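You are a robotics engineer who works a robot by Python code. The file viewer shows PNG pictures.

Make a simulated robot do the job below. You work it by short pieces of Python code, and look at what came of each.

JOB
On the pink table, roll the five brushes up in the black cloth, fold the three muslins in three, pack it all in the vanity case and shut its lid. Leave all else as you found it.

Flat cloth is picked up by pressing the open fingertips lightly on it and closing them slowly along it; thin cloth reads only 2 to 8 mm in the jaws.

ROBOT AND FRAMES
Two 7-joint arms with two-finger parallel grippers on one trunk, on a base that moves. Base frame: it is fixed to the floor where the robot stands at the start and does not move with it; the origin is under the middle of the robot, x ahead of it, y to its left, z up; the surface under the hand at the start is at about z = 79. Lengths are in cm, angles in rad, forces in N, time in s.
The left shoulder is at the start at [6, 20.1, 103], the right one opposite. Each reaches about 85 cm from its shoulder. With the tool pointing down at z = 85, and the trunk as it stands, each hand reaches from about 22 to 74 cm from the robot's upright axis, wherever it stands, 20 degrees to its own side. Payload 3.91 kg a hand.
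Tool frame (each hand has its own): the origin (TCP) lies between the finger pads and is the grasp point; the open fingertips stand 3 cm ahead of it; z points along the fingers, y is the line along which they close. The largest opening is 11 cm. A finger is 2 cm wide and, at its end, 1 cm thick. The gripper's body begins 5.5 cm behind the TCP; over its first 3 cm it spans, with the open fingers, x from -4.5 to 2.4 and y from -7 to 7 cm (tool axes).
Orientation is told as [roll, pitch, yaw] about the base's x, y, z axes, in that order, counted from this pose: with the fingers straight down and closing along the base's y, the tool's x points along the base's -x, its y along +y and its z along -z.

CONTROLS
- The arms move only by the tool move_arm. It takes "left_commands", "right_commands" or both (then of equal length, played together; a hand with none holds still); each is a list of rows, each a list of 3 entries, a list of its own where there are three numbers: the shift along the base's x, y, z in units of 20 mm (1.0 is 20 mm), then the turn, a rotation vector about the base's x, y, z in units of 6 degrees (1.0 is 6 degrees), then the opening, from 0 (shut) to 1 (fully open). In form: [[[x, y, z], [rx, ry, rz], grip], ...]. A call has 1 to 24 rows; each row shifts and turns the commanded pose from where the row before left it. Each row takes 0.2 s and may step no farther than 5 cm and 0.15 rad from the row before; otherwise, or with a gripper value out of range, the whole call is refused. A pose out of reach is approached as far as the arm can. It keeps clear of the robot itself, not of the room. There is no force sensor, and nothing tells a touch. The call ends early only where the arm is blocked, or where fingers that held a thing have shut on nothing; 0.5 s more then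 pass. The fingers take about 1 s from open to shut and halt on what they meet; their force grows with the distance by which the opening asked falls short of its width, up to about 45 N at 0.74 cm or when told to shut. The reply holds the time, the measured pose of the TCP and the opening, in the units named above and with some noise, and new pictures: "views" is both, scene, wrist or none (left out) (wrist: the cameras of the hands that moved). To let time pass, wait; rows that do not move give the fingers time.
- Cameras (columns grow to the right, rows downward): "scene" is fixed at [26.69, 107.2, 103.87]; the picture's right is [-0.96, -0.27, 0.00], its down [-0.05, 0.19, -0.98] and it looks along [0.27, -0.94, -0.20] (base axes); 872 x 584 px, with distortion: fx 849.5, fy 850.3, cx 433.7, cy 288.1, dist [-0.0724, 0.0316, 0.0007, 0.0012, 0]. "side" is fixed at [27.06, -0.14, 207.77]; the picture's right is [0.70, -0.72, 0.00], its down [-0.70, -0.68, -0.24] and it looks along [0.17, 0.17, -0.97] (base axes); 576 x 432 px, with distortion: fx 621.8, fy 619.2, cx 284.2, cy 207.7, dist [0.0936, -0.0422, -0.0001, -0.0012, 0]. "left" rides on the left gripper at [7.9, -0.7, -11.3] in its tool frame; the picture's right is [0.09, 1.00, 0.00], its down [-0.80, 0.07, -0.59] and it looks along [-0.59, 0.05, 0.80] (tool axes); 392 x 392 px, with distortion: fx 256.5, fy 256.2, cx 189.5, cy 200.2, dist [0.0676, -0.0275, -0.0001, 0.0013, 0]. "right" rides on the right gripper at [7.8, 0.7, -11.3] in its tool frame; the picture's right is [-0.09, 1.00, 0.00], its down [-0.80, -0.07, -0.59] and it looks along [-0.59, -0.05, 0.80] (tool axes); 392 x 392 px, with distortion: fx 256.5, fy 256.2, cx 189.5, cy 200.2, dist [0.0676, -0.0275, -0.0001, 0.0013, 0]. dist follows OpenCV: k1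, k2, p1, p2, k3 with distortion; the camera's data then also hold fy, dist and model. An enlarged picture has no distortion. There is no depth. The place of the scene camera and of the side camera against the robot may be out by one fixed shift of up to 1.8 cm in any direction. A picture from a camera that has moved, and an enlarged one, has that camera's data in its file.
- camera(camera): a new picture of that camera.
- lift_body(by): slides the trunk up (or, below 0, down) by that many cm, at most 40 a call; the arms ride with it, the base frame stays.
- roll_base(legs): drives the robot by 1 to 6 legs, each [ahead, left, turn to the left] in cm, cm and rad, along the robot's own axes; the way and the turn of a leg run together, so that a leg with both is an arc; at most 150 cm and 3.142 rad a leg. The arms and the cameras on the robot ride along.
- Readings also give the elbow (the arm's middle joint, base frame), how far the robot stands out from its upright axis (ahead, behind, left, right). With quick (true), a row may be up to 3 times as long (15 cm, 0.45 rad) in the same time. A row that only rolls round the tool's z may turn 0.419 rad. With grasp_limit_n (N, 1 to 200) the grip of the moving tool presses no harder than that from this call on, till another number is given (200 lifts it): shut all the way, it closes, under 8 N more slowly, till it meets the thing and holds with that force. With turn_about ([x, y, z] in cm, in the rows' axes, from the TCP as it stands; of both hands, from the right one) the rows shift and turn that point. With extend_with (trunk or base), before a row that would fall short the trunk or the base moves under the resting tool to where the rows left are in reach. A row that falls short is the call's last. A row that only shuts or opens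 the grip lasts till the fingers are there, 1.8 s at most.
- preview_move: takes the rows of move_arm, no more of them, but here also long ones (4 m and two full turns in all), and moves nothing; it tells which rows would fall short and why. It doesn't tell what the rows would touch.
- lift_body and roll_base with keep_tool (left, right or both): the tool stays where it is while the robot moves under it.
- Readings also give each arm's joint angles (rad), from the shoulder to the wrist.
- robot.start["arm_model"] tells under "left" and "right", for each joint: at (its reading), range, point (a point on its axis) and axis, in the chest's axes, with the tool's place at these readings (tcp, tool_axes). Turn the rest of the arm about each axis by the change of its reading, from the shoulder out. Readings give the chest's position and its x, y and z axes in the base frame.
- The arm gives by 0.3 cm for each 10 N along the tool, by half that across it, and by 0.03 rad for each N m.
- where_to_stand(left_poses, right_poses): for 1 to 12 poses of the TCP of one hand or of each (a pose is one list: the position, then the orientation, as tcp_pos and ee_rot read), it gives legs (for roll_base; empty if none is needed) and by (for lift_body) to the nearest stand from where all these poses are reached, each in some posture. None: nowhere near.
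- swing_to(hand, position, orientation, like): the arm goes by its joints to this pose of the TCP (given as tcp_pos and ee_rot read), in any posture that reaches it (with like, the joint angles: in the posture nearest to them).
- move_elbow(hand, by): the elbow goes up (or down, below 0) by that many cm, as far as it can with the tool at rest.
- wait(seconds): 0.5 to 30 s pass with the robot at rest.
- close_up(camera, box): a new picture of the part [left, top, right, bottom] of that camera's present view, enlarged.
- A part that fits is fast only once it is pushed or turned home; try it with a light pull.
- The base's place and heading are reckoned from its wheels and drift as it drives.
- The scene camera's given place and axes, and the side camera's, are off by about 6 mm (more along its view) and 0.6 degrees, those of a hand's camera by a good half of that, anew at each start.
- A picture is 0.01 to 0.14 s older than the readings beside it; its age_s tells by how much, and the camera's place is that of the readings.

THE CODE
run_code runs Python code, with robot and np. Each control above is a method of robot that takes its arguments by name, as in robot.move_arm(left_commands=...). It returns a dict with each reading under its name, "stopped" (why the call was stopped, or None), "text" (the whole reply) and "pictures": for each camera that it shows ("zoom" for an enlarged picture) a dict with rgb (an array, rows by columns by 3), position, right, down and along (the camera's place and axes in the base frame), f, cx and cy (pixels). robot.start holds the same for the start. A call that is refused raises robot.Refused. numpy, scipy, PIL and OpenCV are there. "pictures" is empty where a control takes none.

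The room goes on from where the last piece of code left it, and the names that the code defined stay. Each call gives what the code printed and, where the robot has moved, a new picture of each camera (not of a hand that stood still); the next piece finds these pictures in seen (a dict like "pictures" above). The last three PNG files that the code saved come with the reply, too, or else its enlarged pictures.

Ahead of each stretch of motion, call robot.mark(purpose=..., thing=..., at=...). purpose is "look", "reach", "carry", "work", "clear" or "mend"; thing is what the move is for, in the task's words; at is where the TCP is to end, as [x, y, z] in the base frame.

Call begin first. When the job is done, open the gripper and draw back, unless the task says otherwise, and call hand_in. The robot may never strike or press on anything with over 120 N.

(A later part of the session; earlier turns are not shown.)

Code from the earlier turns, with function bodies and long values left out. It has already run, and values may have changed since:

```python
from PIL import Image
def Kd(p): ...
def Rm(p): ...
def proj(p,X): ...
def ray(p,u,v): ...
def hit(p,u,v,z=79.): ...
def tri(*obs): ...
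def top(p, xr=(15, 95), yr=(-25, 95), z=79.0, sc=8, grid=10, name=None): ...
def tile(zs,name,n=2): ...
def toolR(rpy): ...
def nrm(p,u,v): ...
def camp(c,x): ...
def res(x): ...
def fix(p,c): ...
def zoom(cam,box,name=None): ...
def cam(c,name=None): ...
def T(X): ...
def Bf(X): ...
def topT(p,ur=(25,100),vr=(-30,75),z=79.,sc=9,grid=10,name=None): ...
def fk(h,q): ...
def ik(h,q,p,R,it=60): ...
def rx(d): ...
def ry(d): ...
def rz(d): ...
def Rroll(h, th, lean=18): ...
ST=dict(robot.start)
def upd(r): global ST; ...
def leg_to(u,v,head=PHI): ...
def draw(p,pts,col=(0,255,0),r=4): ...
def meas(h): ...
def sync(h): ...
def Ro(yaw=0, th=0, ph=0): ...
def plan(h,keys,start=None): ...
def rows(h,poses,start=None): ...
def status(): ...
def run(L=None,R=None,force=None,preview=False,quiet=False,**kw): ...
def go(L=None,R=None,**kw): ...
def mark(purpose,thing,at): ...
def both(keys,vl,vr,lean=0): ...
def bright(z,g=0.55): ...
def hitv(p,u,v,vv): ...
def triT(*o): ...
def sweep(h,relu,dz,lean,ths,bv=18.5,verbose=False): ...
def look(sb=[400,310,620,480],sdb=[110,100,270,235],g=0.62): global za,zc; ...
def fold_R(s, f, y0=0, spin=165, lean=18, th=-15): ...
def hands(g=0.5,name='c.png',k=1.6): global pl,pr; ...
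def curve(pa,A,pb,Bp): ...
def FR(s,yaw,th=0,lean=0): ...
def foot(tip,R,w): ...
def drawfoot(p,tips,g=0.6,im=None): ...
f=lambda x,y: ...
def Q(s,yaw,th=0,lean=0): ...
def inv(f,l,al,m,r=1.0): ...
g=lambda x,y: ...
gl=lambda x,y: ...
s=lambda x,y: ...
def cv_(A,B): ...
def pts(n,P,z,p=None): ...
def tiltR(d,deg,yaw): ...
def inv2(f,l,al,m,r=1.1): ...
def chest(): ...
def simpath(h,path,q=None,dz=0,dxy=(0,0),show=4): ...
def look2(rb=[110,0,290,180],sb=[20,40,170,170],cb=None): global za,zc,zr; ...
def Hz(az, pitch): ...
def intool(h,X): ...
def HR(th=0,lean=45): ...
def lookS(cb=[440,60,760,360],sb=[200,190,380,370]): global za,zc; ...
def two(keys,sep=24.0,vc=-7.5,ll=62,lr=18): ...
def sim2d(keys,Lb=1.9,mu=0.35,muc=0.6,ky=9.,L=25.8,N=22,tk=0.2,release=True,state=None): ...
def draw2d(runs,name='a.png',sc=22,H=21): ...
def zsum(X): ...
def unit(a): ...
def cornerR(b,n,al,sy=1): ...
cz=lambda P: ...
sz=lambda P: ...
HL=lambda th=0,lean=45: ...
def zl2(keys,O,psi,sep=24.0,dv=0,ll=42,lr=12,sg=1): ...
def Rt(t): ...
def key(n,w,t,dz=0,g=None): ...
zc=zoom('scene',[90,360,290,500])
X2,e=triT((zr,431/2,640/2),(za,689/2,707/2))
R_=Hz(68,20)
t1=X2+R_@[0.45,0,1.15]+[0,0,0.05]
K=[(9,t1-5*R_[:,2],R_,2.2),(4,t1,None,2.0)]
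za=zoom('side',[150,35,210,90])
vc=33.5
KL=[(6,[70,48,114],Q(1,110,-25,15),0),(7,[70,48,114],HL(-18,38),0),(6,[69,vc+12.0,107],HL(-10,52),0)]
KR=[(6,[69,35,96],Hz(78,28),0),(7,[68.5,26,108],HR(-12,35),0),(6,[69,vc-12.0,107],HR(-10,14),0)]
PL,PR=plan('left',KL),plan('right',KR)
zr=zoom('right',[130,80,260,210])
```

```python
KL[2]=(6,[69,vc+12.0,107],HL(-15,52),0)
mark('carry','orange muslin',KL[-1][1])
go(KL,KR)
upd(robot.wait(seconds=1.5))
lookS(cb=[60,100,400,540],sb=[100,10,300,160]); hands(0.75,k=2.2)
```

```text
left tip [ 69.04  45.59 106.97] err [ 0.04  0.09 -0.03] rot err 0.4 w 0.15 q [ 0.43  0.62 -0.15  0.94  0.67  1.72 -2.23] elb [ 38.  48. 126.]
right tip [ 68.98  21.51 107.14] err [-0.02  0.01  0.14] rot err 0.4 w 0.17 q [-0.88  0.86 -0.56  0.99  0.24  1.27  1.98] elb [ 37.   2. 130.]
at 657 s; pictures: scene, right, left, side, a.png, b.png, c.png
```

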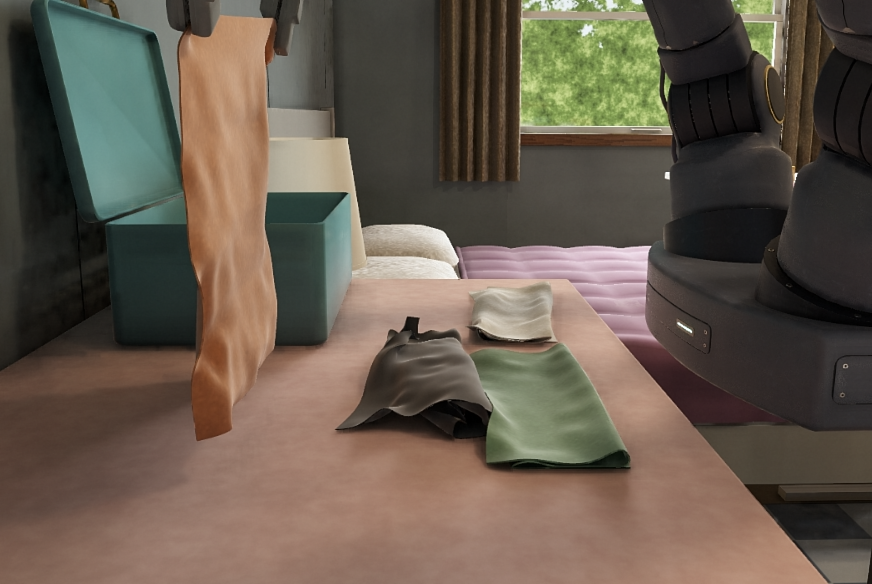

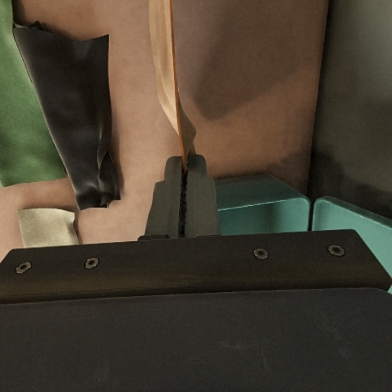

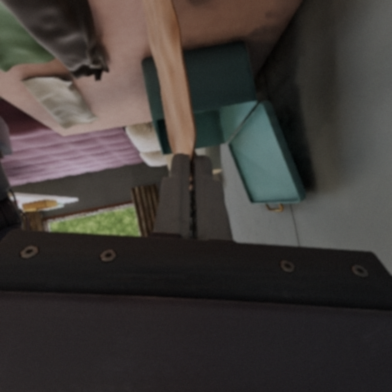

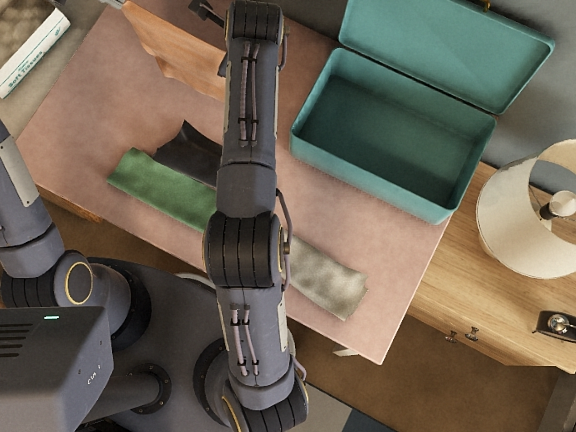

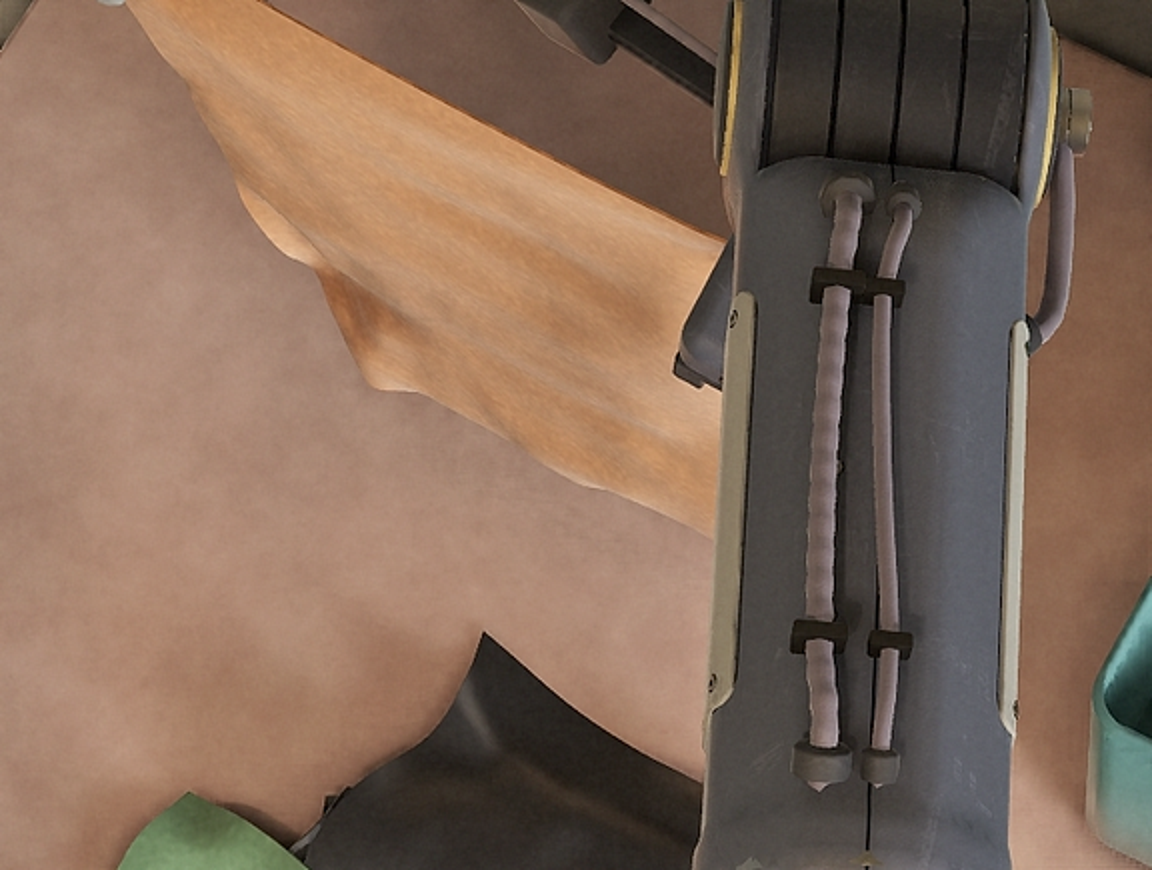

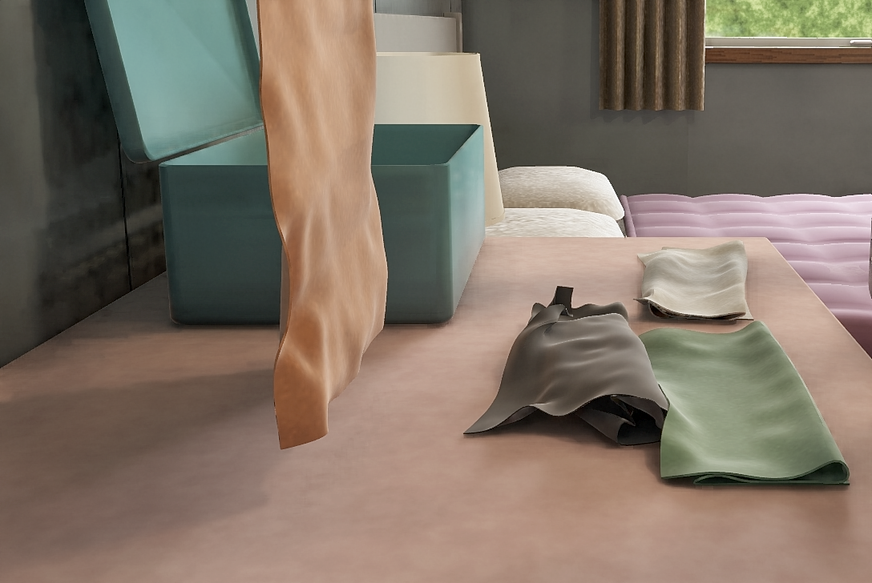

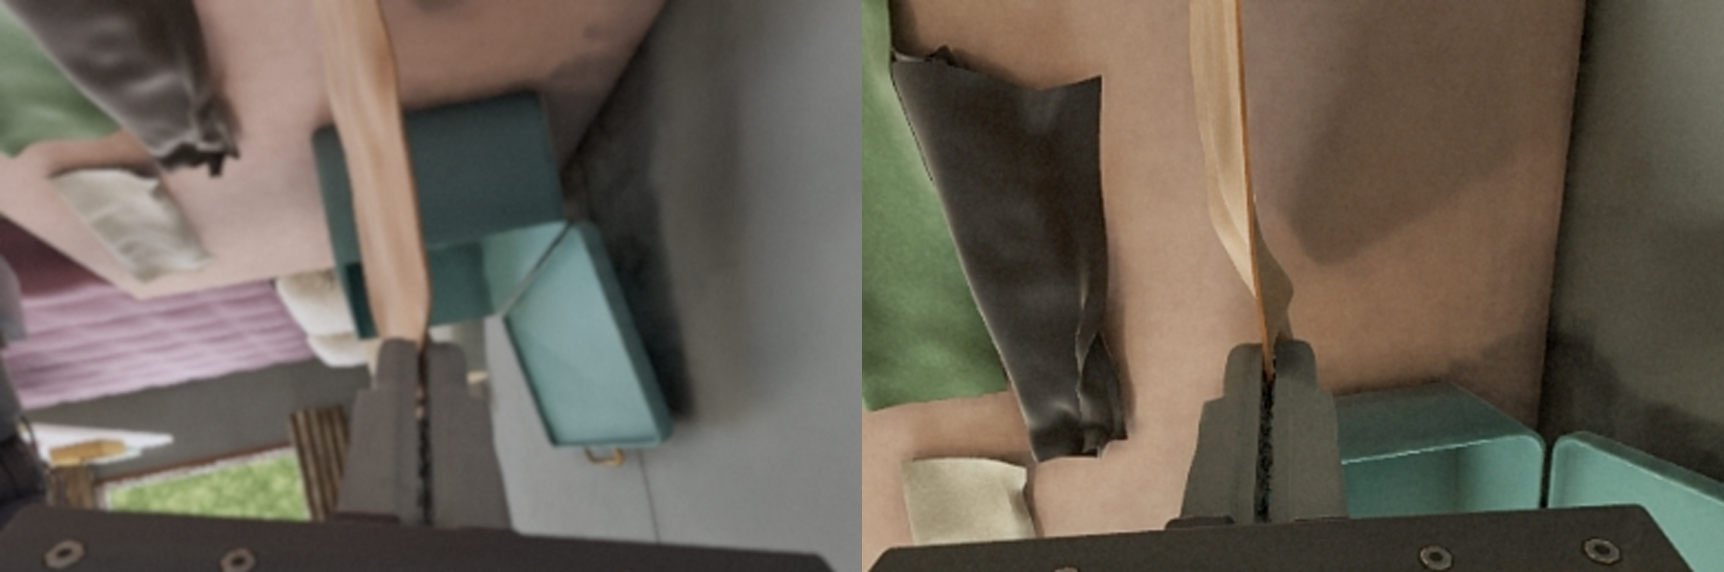

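```python
import inspect
status()
```

```text
left tip [ 69.05  45.6  106.98] err [ 0.05  0.1  -0.02] rot err 0.3 w 0.15 q [ 0.43  0.62 -0.15  0.94  0.67  1.72 -2.23] elb [ 38.  48. 126.]
right tip [ 69.    21.52 107.09] err [-0.    0.02  0.09] rot err 0.3 w 0.17 q [-0.88  0.86 -0.56  1.    0.24  1.27  1.98] elb [ 37.   2. 130.]
at 657 s; pictures: none, as the robot has not moved
```

```python
lookS(cb=[180,40,560,380],sb=[120,60,360,300]); hands(0.6)
```

```text
at 657 s; pictures: a.png, b.png, c.png
```

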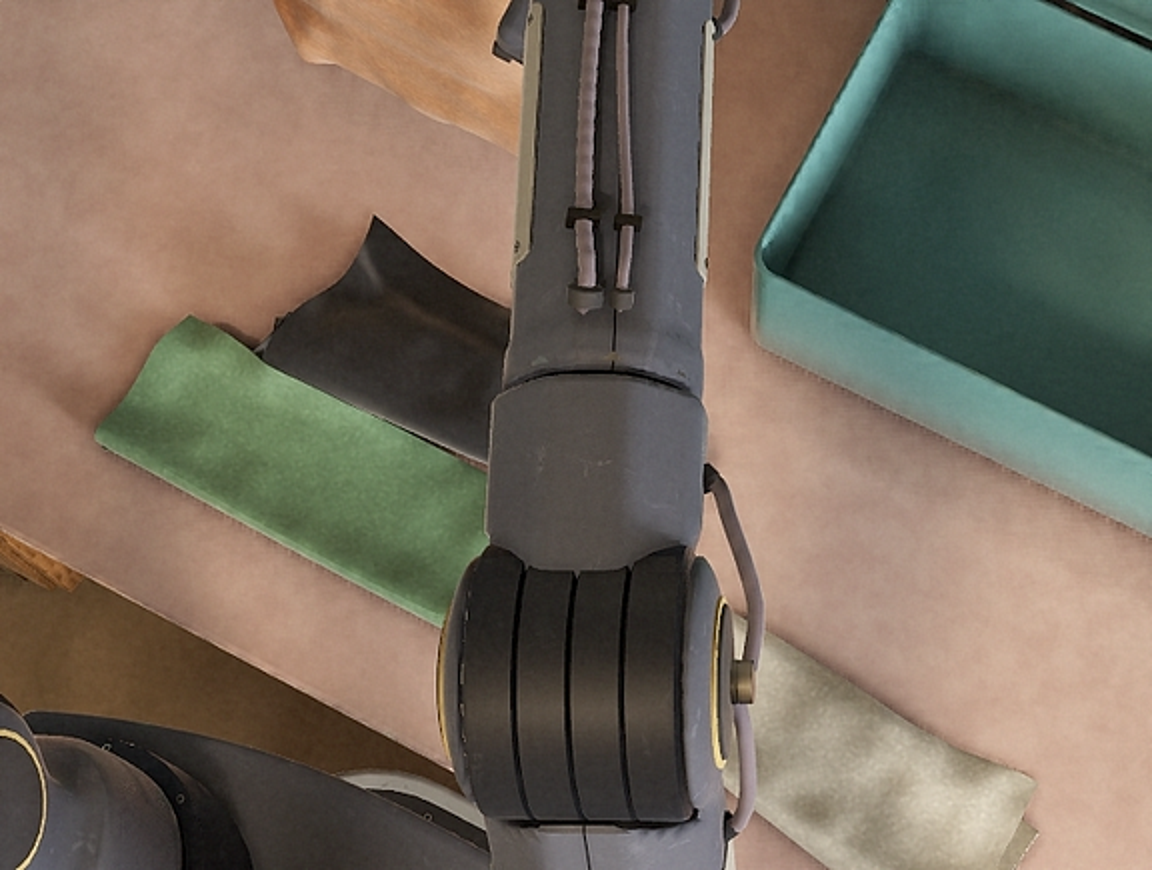

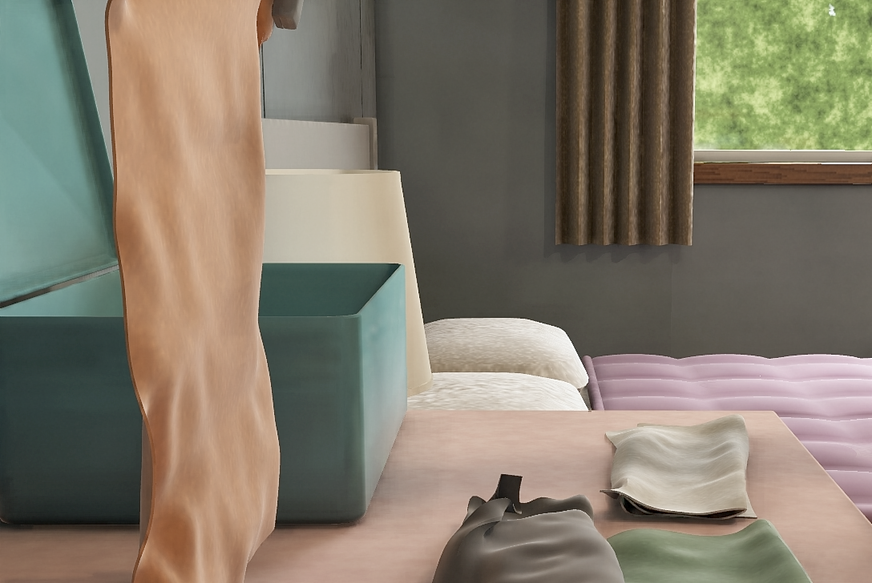

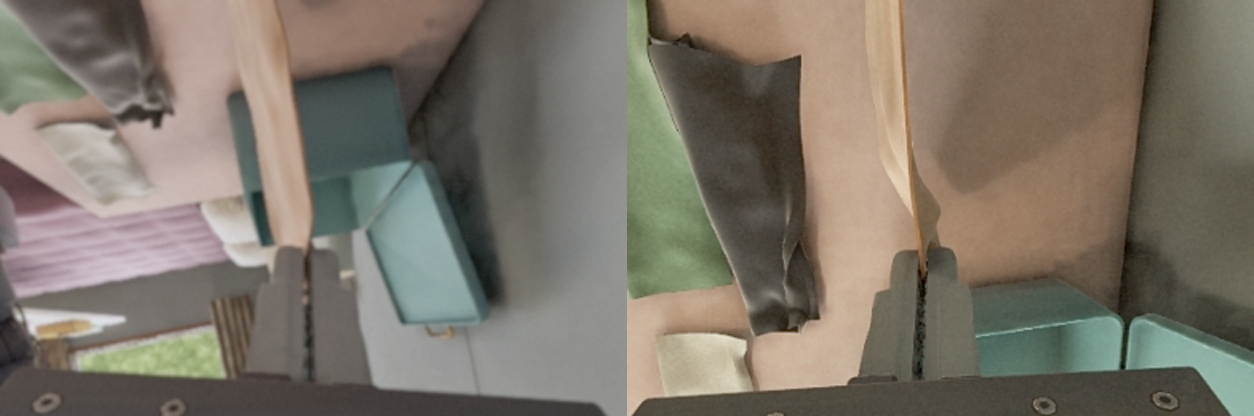

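```python
KL=[(6,[75.3,45.6,106.0],HL(-15,48),0)]; KR=[(6,[75.3,21.5,106.0],HR(-12,14),0)]
go(KL,KR,preview=True)
simpath('left',plan('left',KL),show=3); simpath('right',plan('right',KR),show=3)
O=[75.3,33.55]
K=zl2([(2,0.8,25.4,14,dict(ll=47,lr=14)),(4,3.8,24,10,dict(ll=45,lr=13)),(5,7,18.2,0)],O,0,sep=24.0,sg=-1)
simpath('left',plan('left',KL+K[0]),show=3); simpath('right',plan('right',KR+K[1]),show=3)
```

```text
left rows 6 max step 1.32 0.012
right rows 6 max step 1.32 0.006
every row is in reach
2 [ 72.  46. 106.] q [ 0.43  0.71 -0.14  0.77  0.67  1.77 -2.18] e 0.000 elb [ 42.  48. 124.] wr [ 68.  64. 121.]
5 [ 75.  46. 106.] q [ 0.42  0.82 -0.14  0.58  0.66  1.79 -2.11] e 0.001 elb [ 44.  47. 121.] wr [ 71.  63. 121.]
2 [ 72.  22. 106.] q [-0.84  0.94 -0.55  0.85  0.25  1.32  1.98] e 0.000 elb [ 40.   2. 128.] wr [ 68.  16. 129.]
5 [ 75.  22. 106.] q [-0.77  1.02 -0.54  0.69  0.26  1.36  1.97] e 0.001 elb [ 42.   3. 126.] wr [ 71.  16. 128.]
2 [ 73.  46. 107.] q [ 0.43  0.72 -0.14  0.74  0.67  1.77 -2.17] e 0.000 elb [ 42.  48. 124.] wr [ 69.  64. 121.]
5 [ 75.  46. 106.] q [ 0.42  0.82 -0.14  0.58  0.66  1.79 -2.11] e 0.000 elb [ 44.  48. 121.] wr [ 71.  63. 121.]
8 [ 74.  46. 104.] q [ 0.4   0.77 -0.17  0.72  0.63  1.74 -2.15] e 0.000 elb [ 43.  47. 122.] wr [ 70.  63. 120.]
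11 [ 72.  46. 103.] q [ 0.39  0.71 -0.2   0.85  0.59  1.71 -2.17] e 0.000 elb [ 42.  47. 124.] wr [ 69.  62. 119.]
14 [69. 46. 99.] q [ 0.37  0.7  -0.24  0.95  0.54  1.68 -2.18] e 0.000 elb [ 42.  47. 124.] wr [ 68.  62. 116.]
16 [68. 46. 97.] q [ 0.37  0.72 -0.26  0.98  0.5   1.67 -2.16] e 0.000 elb [ 42.  46. 124.] wr [ 68.  61. 115.]
2 [ 73.  22. 107.] q [-0.83  0.95 -0.55  0.82  0.25  1.33  1.98] e 0.000 elb [ 40.   2. 128.] wr [ 68.  16. 129.]
5 [ 75.  22. 106.] q [-0.77  1.02 -0.54  0.69  0.26  1.36  1.97] e 0.000 elb [ 42.   3. 126.] wr [ 71.  16. 128.]
8 [ 74.  22. 104.] q [-0.83  0.97 -0.55  0.87  0.25  1.23  1.96] e 0.000 elb [ 41.   3. 127.] wr [ 69.  16. 126.]
11 [ 72.  22. 103.] q [-0.86  0.95 -0.55  0.95  0.25  1.23  1.98] e 0.000 elb [ 40.   3. 128.] wr [ 68.  16. 126.]
14 [69. 22. 99.] q [-0.84  0.97 -0.53  1.02  0.28  1.24  1.98] e 0.001 elb [ 40.   3. 128.] wr [ 68.  16. 122.]
16 [68. 22. 97.] q [-0.82  1.   -0.51  1.02  0.3   1.27  1.98] e 0.000 elb [ 41.   3. 127.] wr [ 68.  17. 120.]
at 657 s; pictures: scene, side
```

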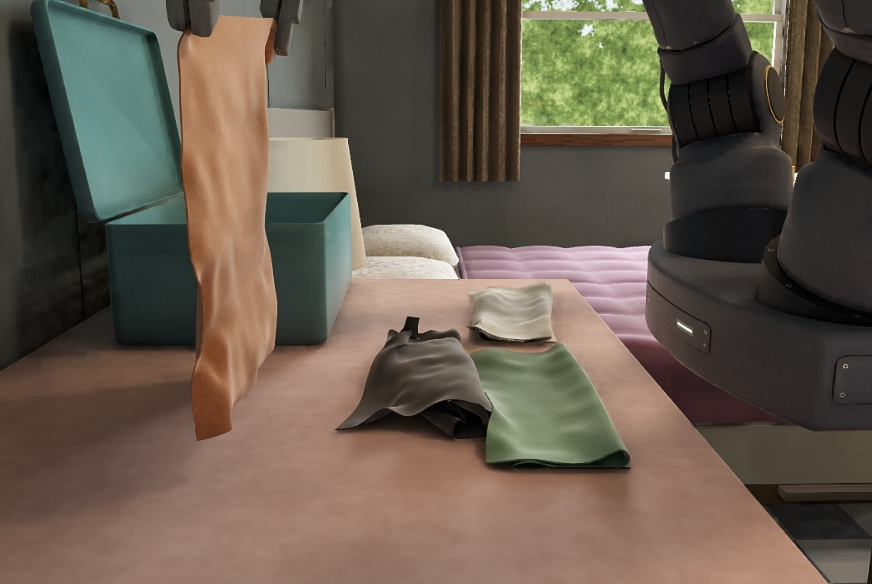

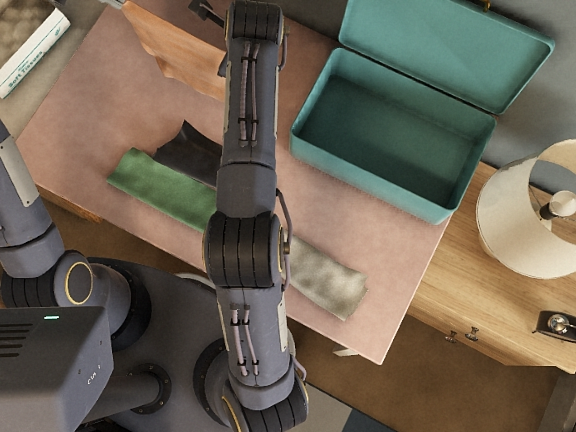

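```python
mark('work','orange muslin: fold in three',[75.3,45.6,106.0])
go(KL,KR)
upd(robot.wait(seconds=1.5))
lookS(cb=[60,160,460,520],sb=[120,0,360,200])
```

```text
left tip [ 75.34  45.68 105.99] err [ 0.04  0.08 -0.01] rot err 0.3 w 0.15 q [ 0.39  0.83 -0.14  0.58  0.65  1.77 -2.1 ] elb [ 43.  48. 121.]
right tip [ 75.36  21.51 106.01] err [0.06 0.01 0.01] rot err 0.3 w 0.17 q [-0.74  1.02 -0.53  0.7   0.27  1.34  1.94] elb [ 42.   3. 126.]
at 661 s; pictures: scene, right, left, side, a.png, b.png
```

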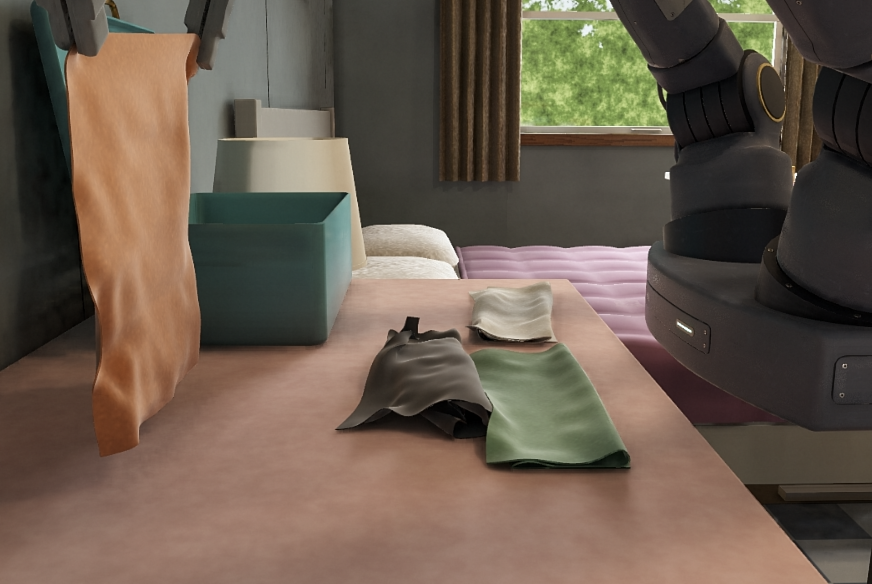

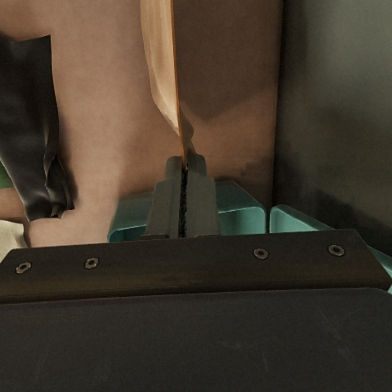

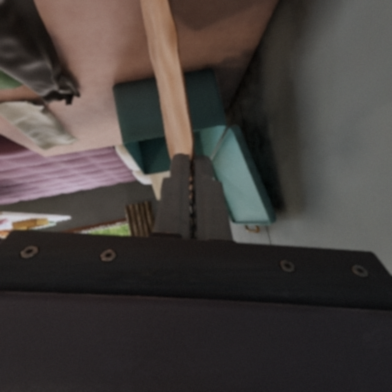

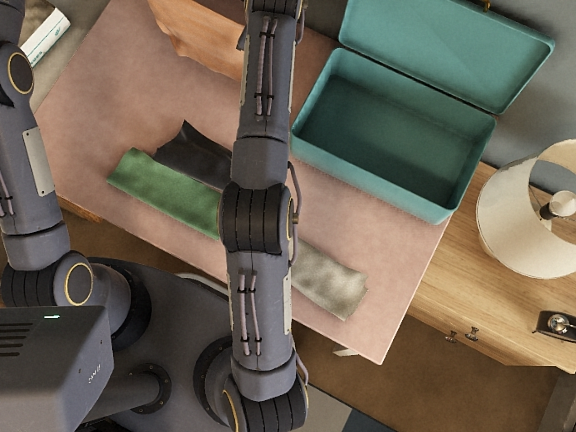

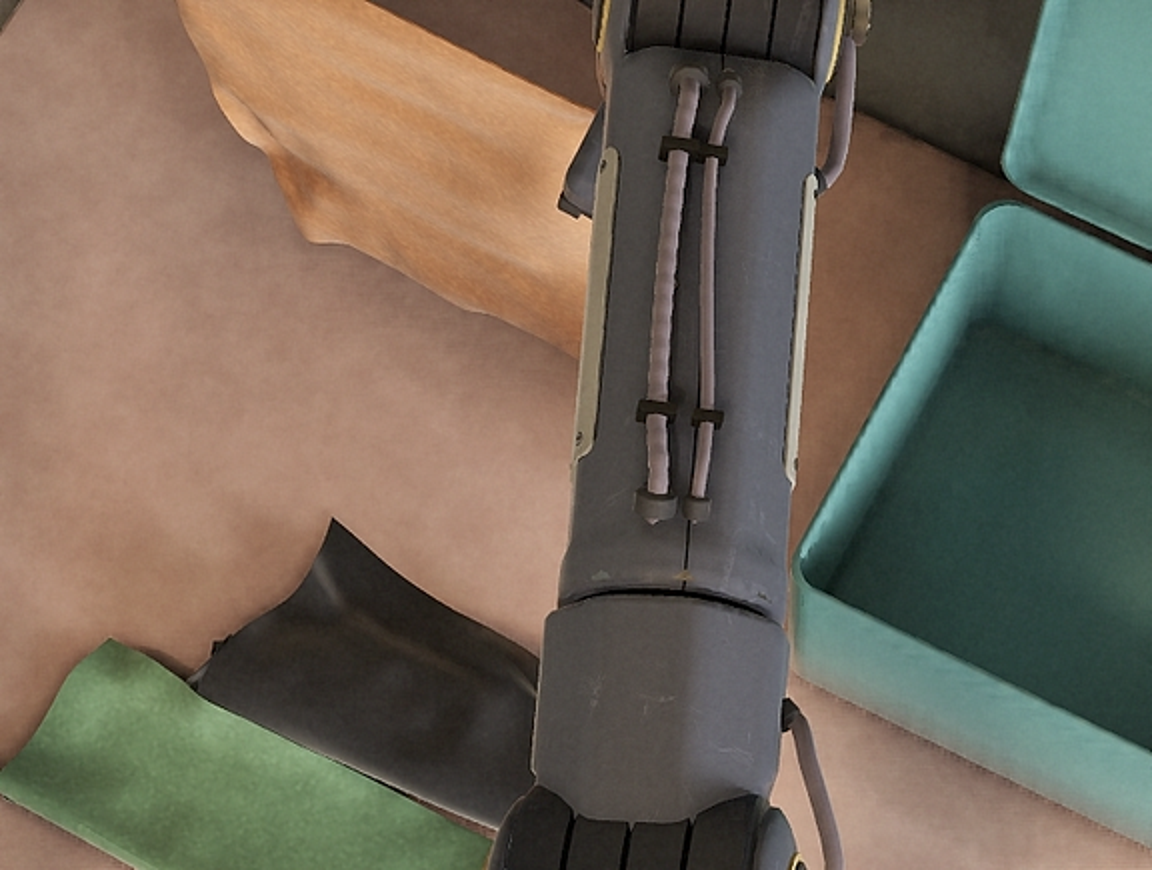

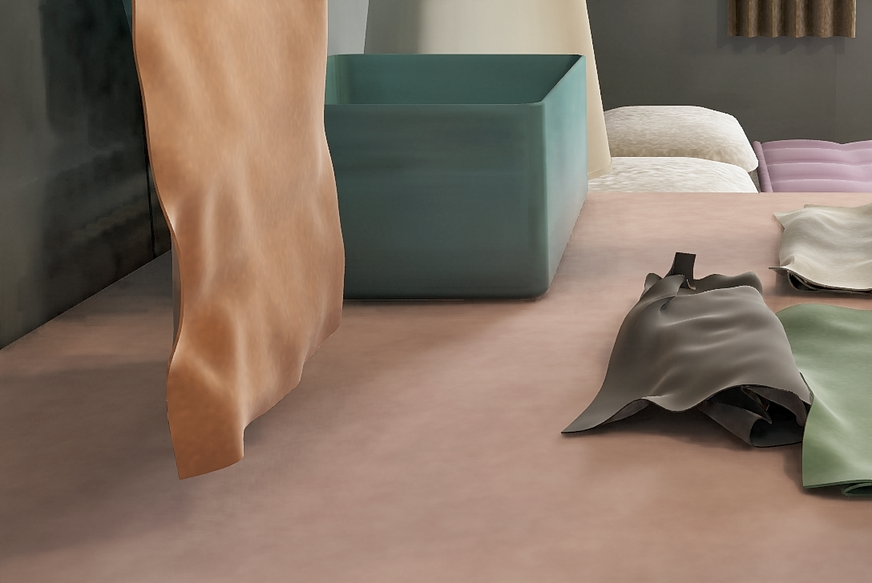

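```python
print(triT((za,310,242),(zc,243,459)), triT((za,268,160),(zc,180,477)))
O=[75.3,33.55]
K=zl2([(3,0.8,25.4,14,dict(ll=47,lr=14)),(5,3.8,24,10,dict(ll=45,lr=13)),(5,7,18.4,0)],O,0,sep=24.0,sg=-1)
mark('work','orange muslin: fold in three',K[0][-1][1])
go(*K)
lookS(cb=[60,160,460,520],sb=[120,0,360,200])
```

```text
(array([77.55, 25.21, 73.12]), [3.79, 3.79]) (array([80.33, 32.32, 75.69]), [1.48, 1.48])
left tip [68.31 45.55 97.42] err [ 0.01 -0.    0.02] rot err 0.3 w 0.15 q [ 0.34  0.73 -0.26  0.98  0.5   1.65 -2.14] elb [ 42.  47. 124.]
right tip [68.28 21.55 97.46] err [-0.02  0.    0.06] rot err 0.4 w 0.17 q [-0.79  1.   -0.5   1.02  0.29  1.26  1.96] elb [ 40.   4. 127.]
at 665 s; pictures: scene, right, left, side, a.png, b.png
```

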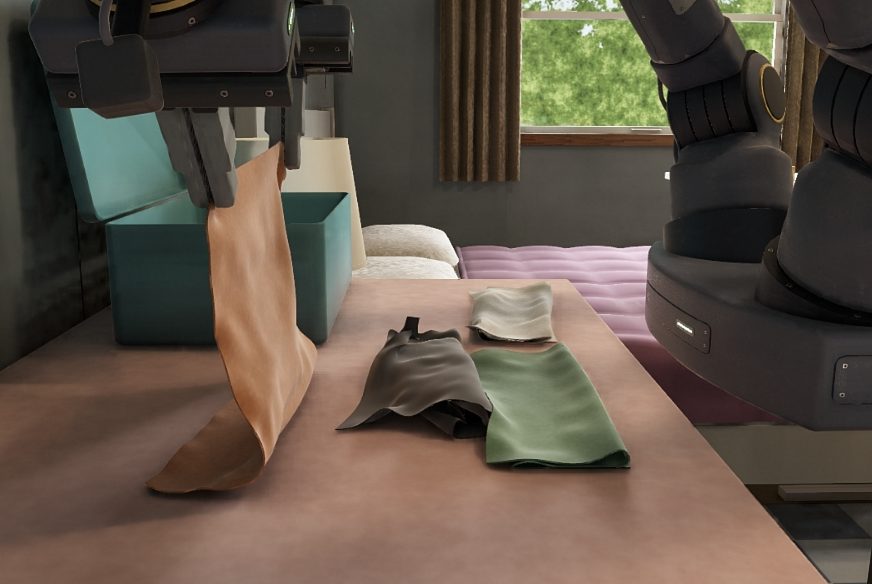

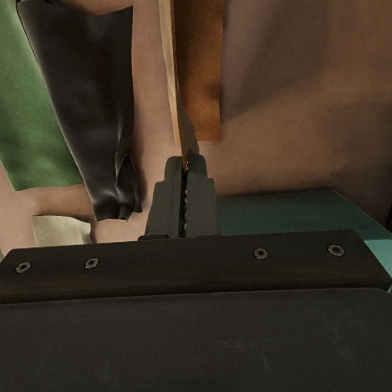

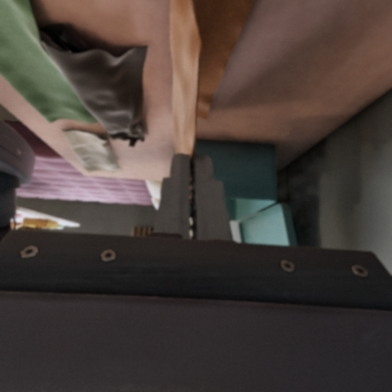

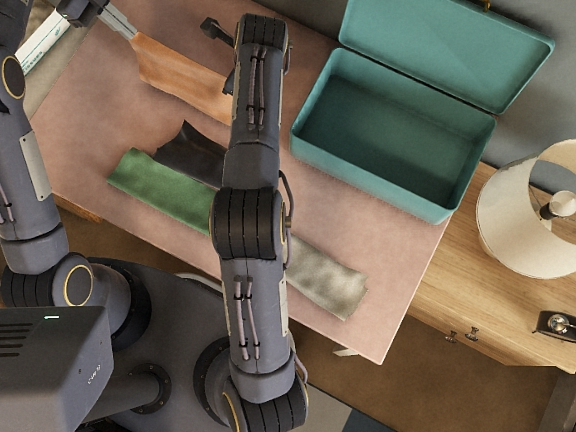

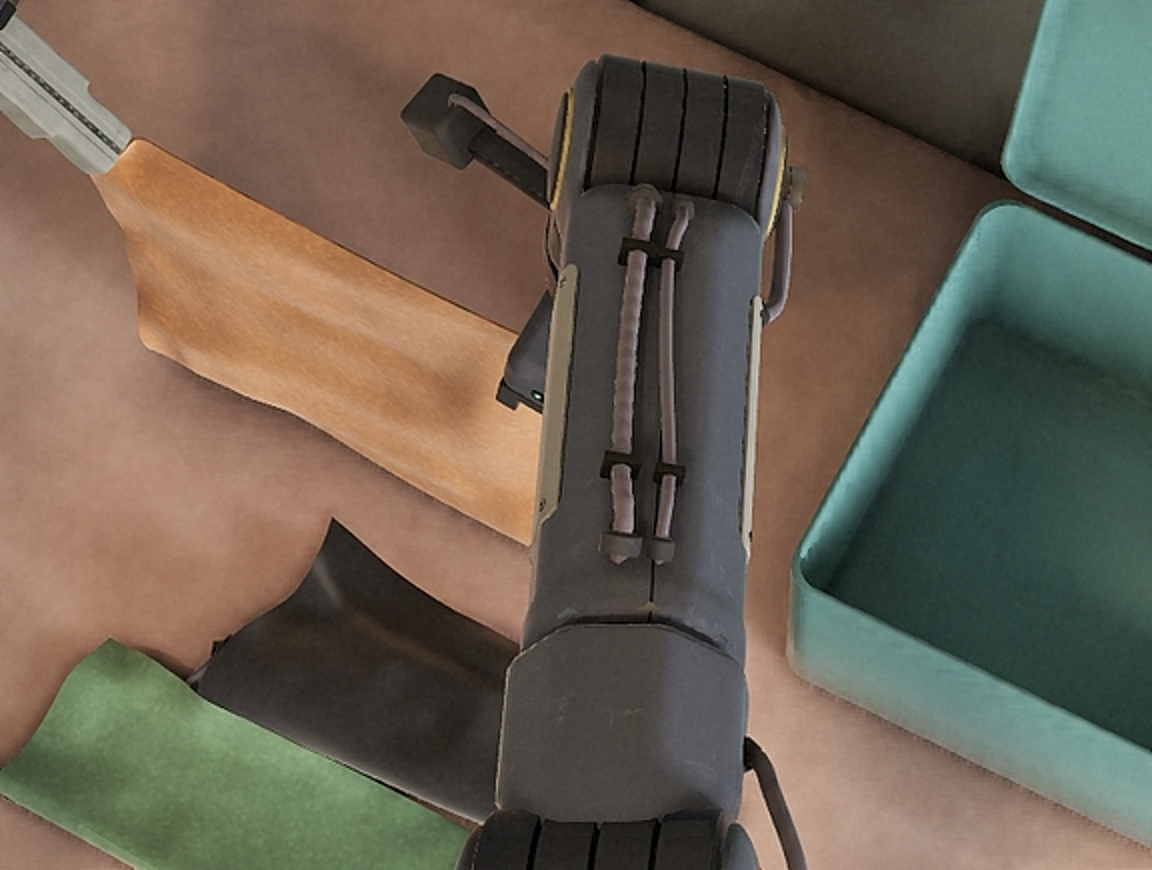

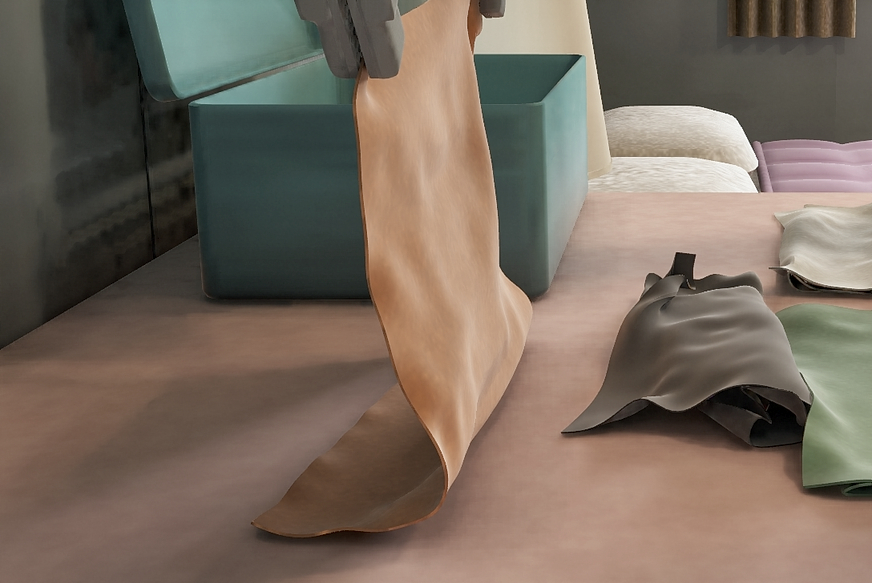

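```python
pr=cam('right'); pl=cam('left')
zr=zoom('right',[130,0,290,160]); Image.fromarray(bright(zr,0.6)).resize((784,784),Image.BICUBIC).save('c.png')
for z in(79.2,79.8):
    pts('hem scene %.1f'%z,[(252,523),(310,462),(350,425),(398,384)],z,zc)
    pts('hem right %.1f'%z,[(220,140),(221,90),(223,30),(224,2),(196,141)],z,pr)
    pts('hem left %.1f'%z,[(207,118),(215,90),(235,45),(253,3)],z,pl)
pts('left edge',[(300,537),(380,531),(430,518)],79.4,zc)
print([hitv(zc,*q,46.0).round(1) for q in [(252,523),(300,537),(380,531),(430,518),(447,485),(430,435),(398,384),(370,290),(357,100)]])
```

```text
hem scene 79.2 [(74.3, 44.1), (73.8, 37.9), (73.2, 33.4), (72.2, 27.5)]
hem right 79.2 [(71.9, 19.3), (72.3, 25.2), (72.7, 31.2), (72.8, 33.6), (68.8, 19.5)]
hem left 79.2 [(72.1, 19.6), (72.2, 27.5), (73.1, 35.7), (73.5, 40.6)]
hem scene 79.8 [(73.8, 45.5), (73.3, 39.4), (72.8, 35.0), (71.8, 29.3)]
hem right 79.8 [(71.9, 19.4), (72.2, 25.3), (72.6, 31.1), (72.8, 33.4), (68.8, 19.6)]
hem left 79.8 [(71.9, 20.7), (72.0, 28.3), (72.9, 36.3), (73.4, 41.2)]
left edge [(71.9, 45.8), (69.0, 45.3), (67.3, 44.2)]
[array([73.6, 46. , 80.1]), array([71.8, 46. , 79.5]), array([68.8, 46. , 79.7]), array([66.9, 46. , 80.2]), array([66.2, 46. , 81.5]), array([66.8, 46. , 83.5]), array([67.9, 46. , 85.5]), array([68.7, 46. , 89.1]), array([68.8, 46. , 96. ])]
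at 665 s; pictures: c.png
```

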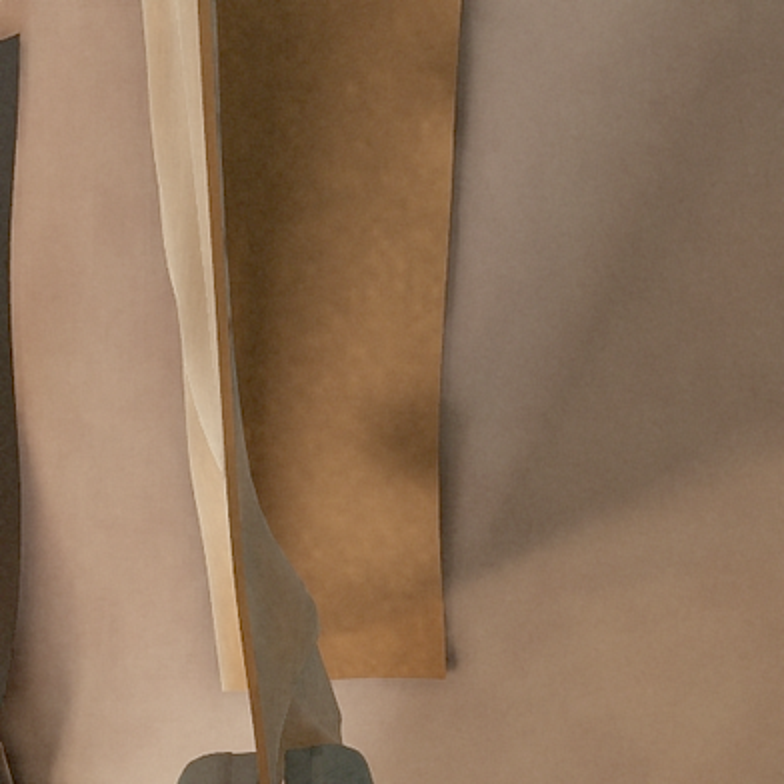

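```python
O=[72.8,33.0]; psi=-3.9
K=zl2([(5,9.3,16.8,0),(3,6.6,15.0,0),(4,2.6,12.7,0)],O,psi,sep=24.0,sg=-1)
mark('work','orange muslin: fold in three',K[0][-1][1])
go(*K)
lookS(cb=[100,260,440,540],sb=[90,0,330,200])
```

```text
left tip [71.04 45.14 91.71] err [ 0.02 -0.01  0.01] rot err 0.2 w 0.15 q [ 0.36  0.92 -0.26  0.83  0.51  1.65 -2.19] elb [ 45.  47. 119.]
right tip [69.34 21.15 91.76] err [-0.05 -0.06  0.06] rot err 0.1 w 0.17 q [-0.75  1.06 -0.49  1.09  0.32  1.12  1.97] elb [ 42.   4. 125.]
at 668 s; pictures: scene, right, left, side, a.png, b.png
```

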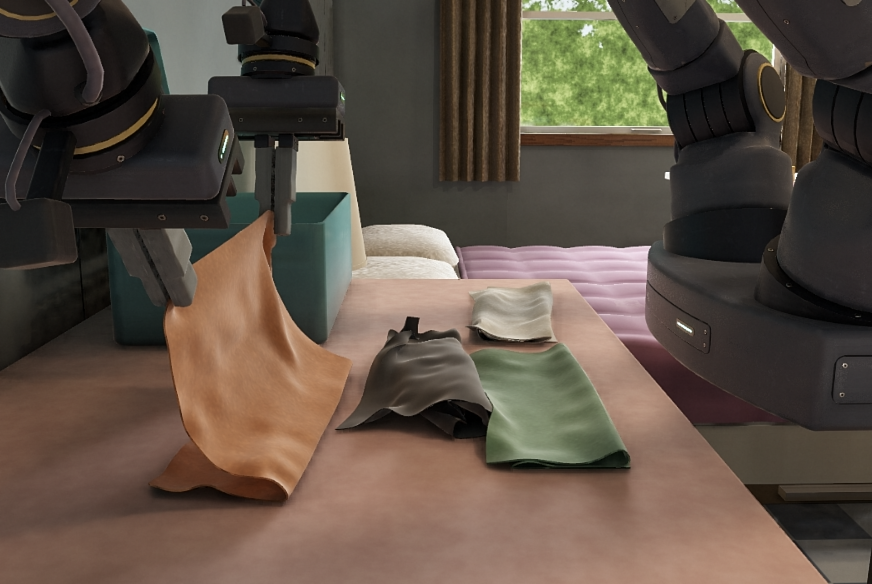

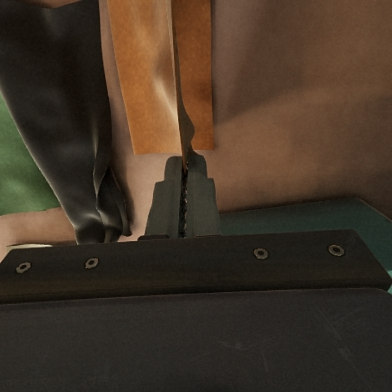

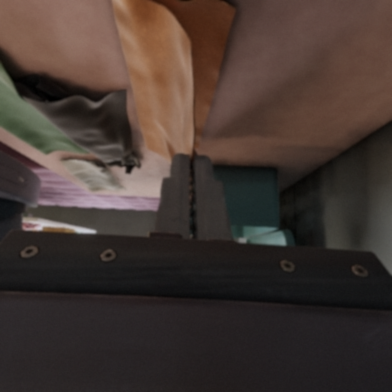

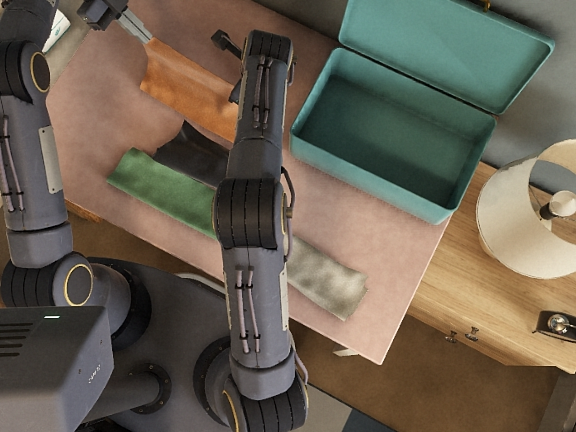

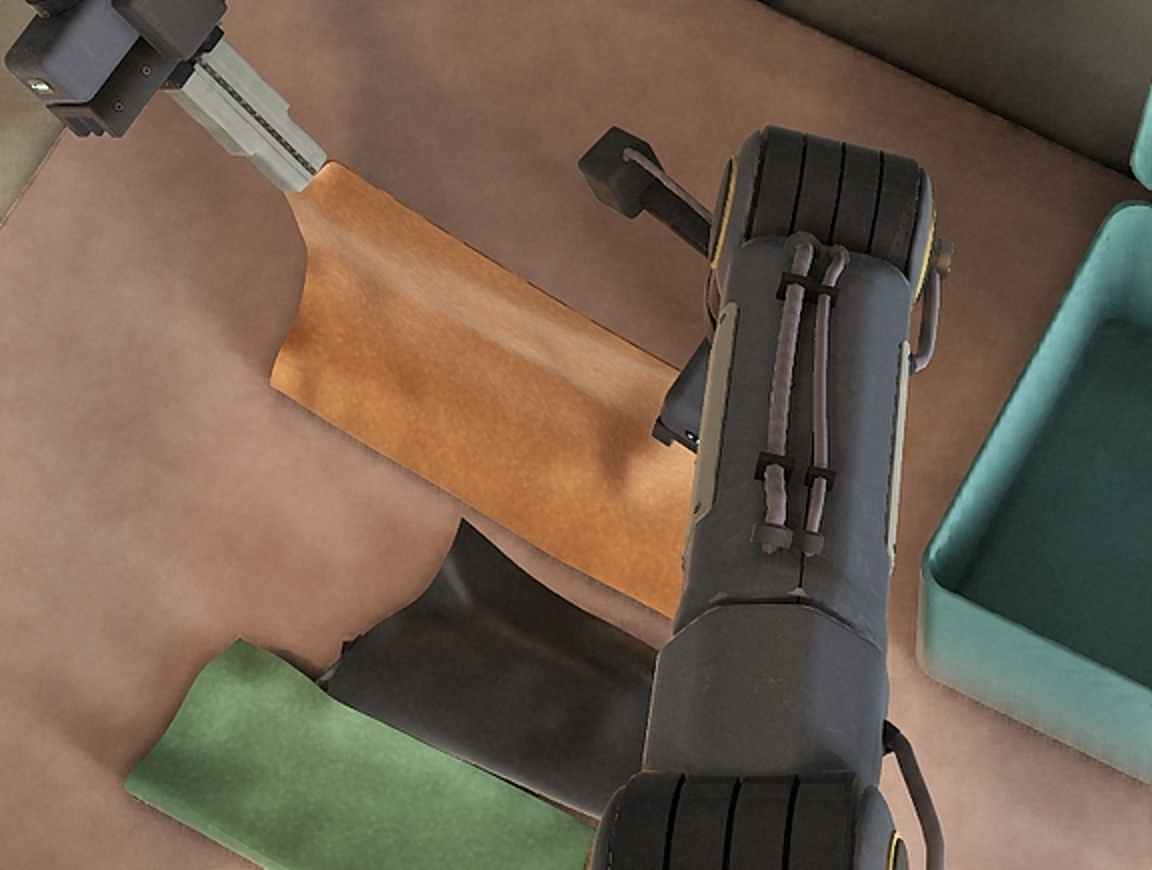

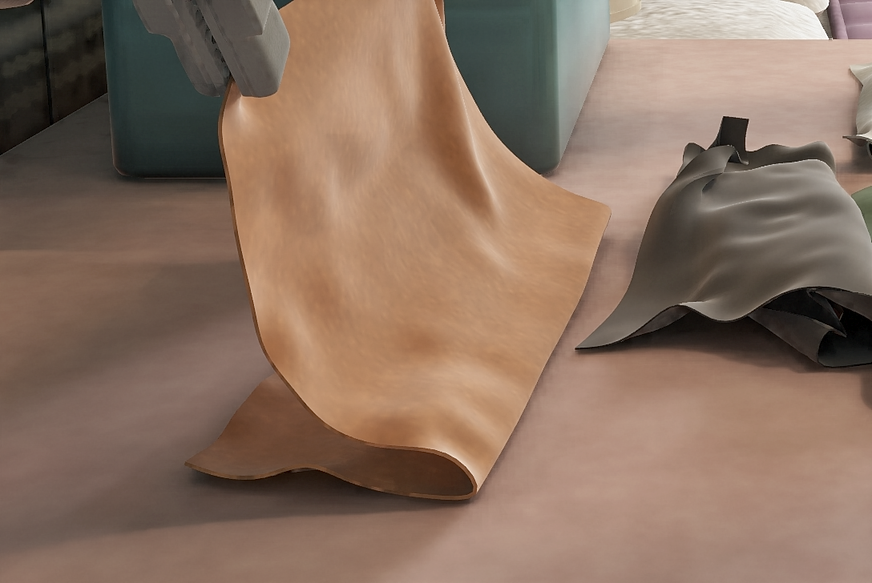

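```python
pr=cam('right'); pl=cam('left')
pts('hem right',[(214,149),(213,80),(212,5)],79.3,pr)
pts('fold right',[(133,152),(122,90),(110,10)],79.9,pr)
pts('fold side',[(272,385),(450,497),(668,617)],79.9,za)
pts('fold scene',[(478,487),(545,355),(612,212)],79.9,zc)
E=np.array([hitv(zc,*q,46.0) for q in [(185,464),(235,479),(305,470),(370,490),(440,499),(470,497),(477,485),(460,464),(425,450),(360,440),(310,410),(270,365),(250,310),(235,220),(220,130),(232,85)]])
print(E.round(1)); print(np.cumsum(np.linalg.norm(np.diff(E,axis=0),axis=1)).round(1))
```

```text
hem right [(71.7, 19.2), (72.3, 25.9), (72.9, 31.7)]
fold right [(62.9, 20.3), (63.4, 26.4), (64.1, 32.6)]
fold side [(53.4, 24.2), (51.6, 3.8), (50.9, -19.5)]
fold scene [(64.7, 47.2), (64.0, 36.9), (63.1, 19.7)]
[[73.4 46.  80.1]
 [72.  46.  79.6]
 [69.9 46.  79.9]
 [68.  46.  79.2]
 [66.  46.  78.9]
 [65.1 46.  79. ]
 [64.9 46.  79.4]
 [65.4 46.  80. ]
 [66.4 46.  80.5]
 [68.3 46.  80.8]
 [69.7 46.  81.7]
 [70.7 46.  83.1]
 [71.2 46.  84.8]
 [71.5 46.  87.5]
 [71.7 46.  90.1]
 [71.3 46.  91.4]]
[ 1.5  3.6  5.5  7.6  8.5  8.9  9.7 10.8 12.7 14.4 16.2 17.9 20.6 23.3 24.6]
at 668 s; pictures: none, as the robot has not moved
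```

```python
K=zl2([(4,-0.3,8.7,0),(2,0.1,7.7,0),(4,3.3,5.4,8)],O,psi,sep=24.0,sg=-1,ll=40)
mark('work','orange muslin: fold in three',K[0][-1][1])
go(*K)
lookS(cb=[100,260,440,540],sb=[90,0,330,200])
```

```text
left tip [70.24 45.2  84.39] err [-0.08  0.   -0.01] rot err 0.2 w 0.15 q [ 0.41  0.92 -0.22  1.05  0.52  1.36 -2.42] elb [ 45.  49. 119.]
right tip [68.65 21.2  84.48] err [-0.05 -0.05  0.08] rot err 0.3 w 0.17 q [-0.8   1.1  -0.49  1.32  0.33  0.75  1.93] elb [ 41.   6. 125.]
at 670 s; pictures: scene, right, left, side, a.png, b.png
```

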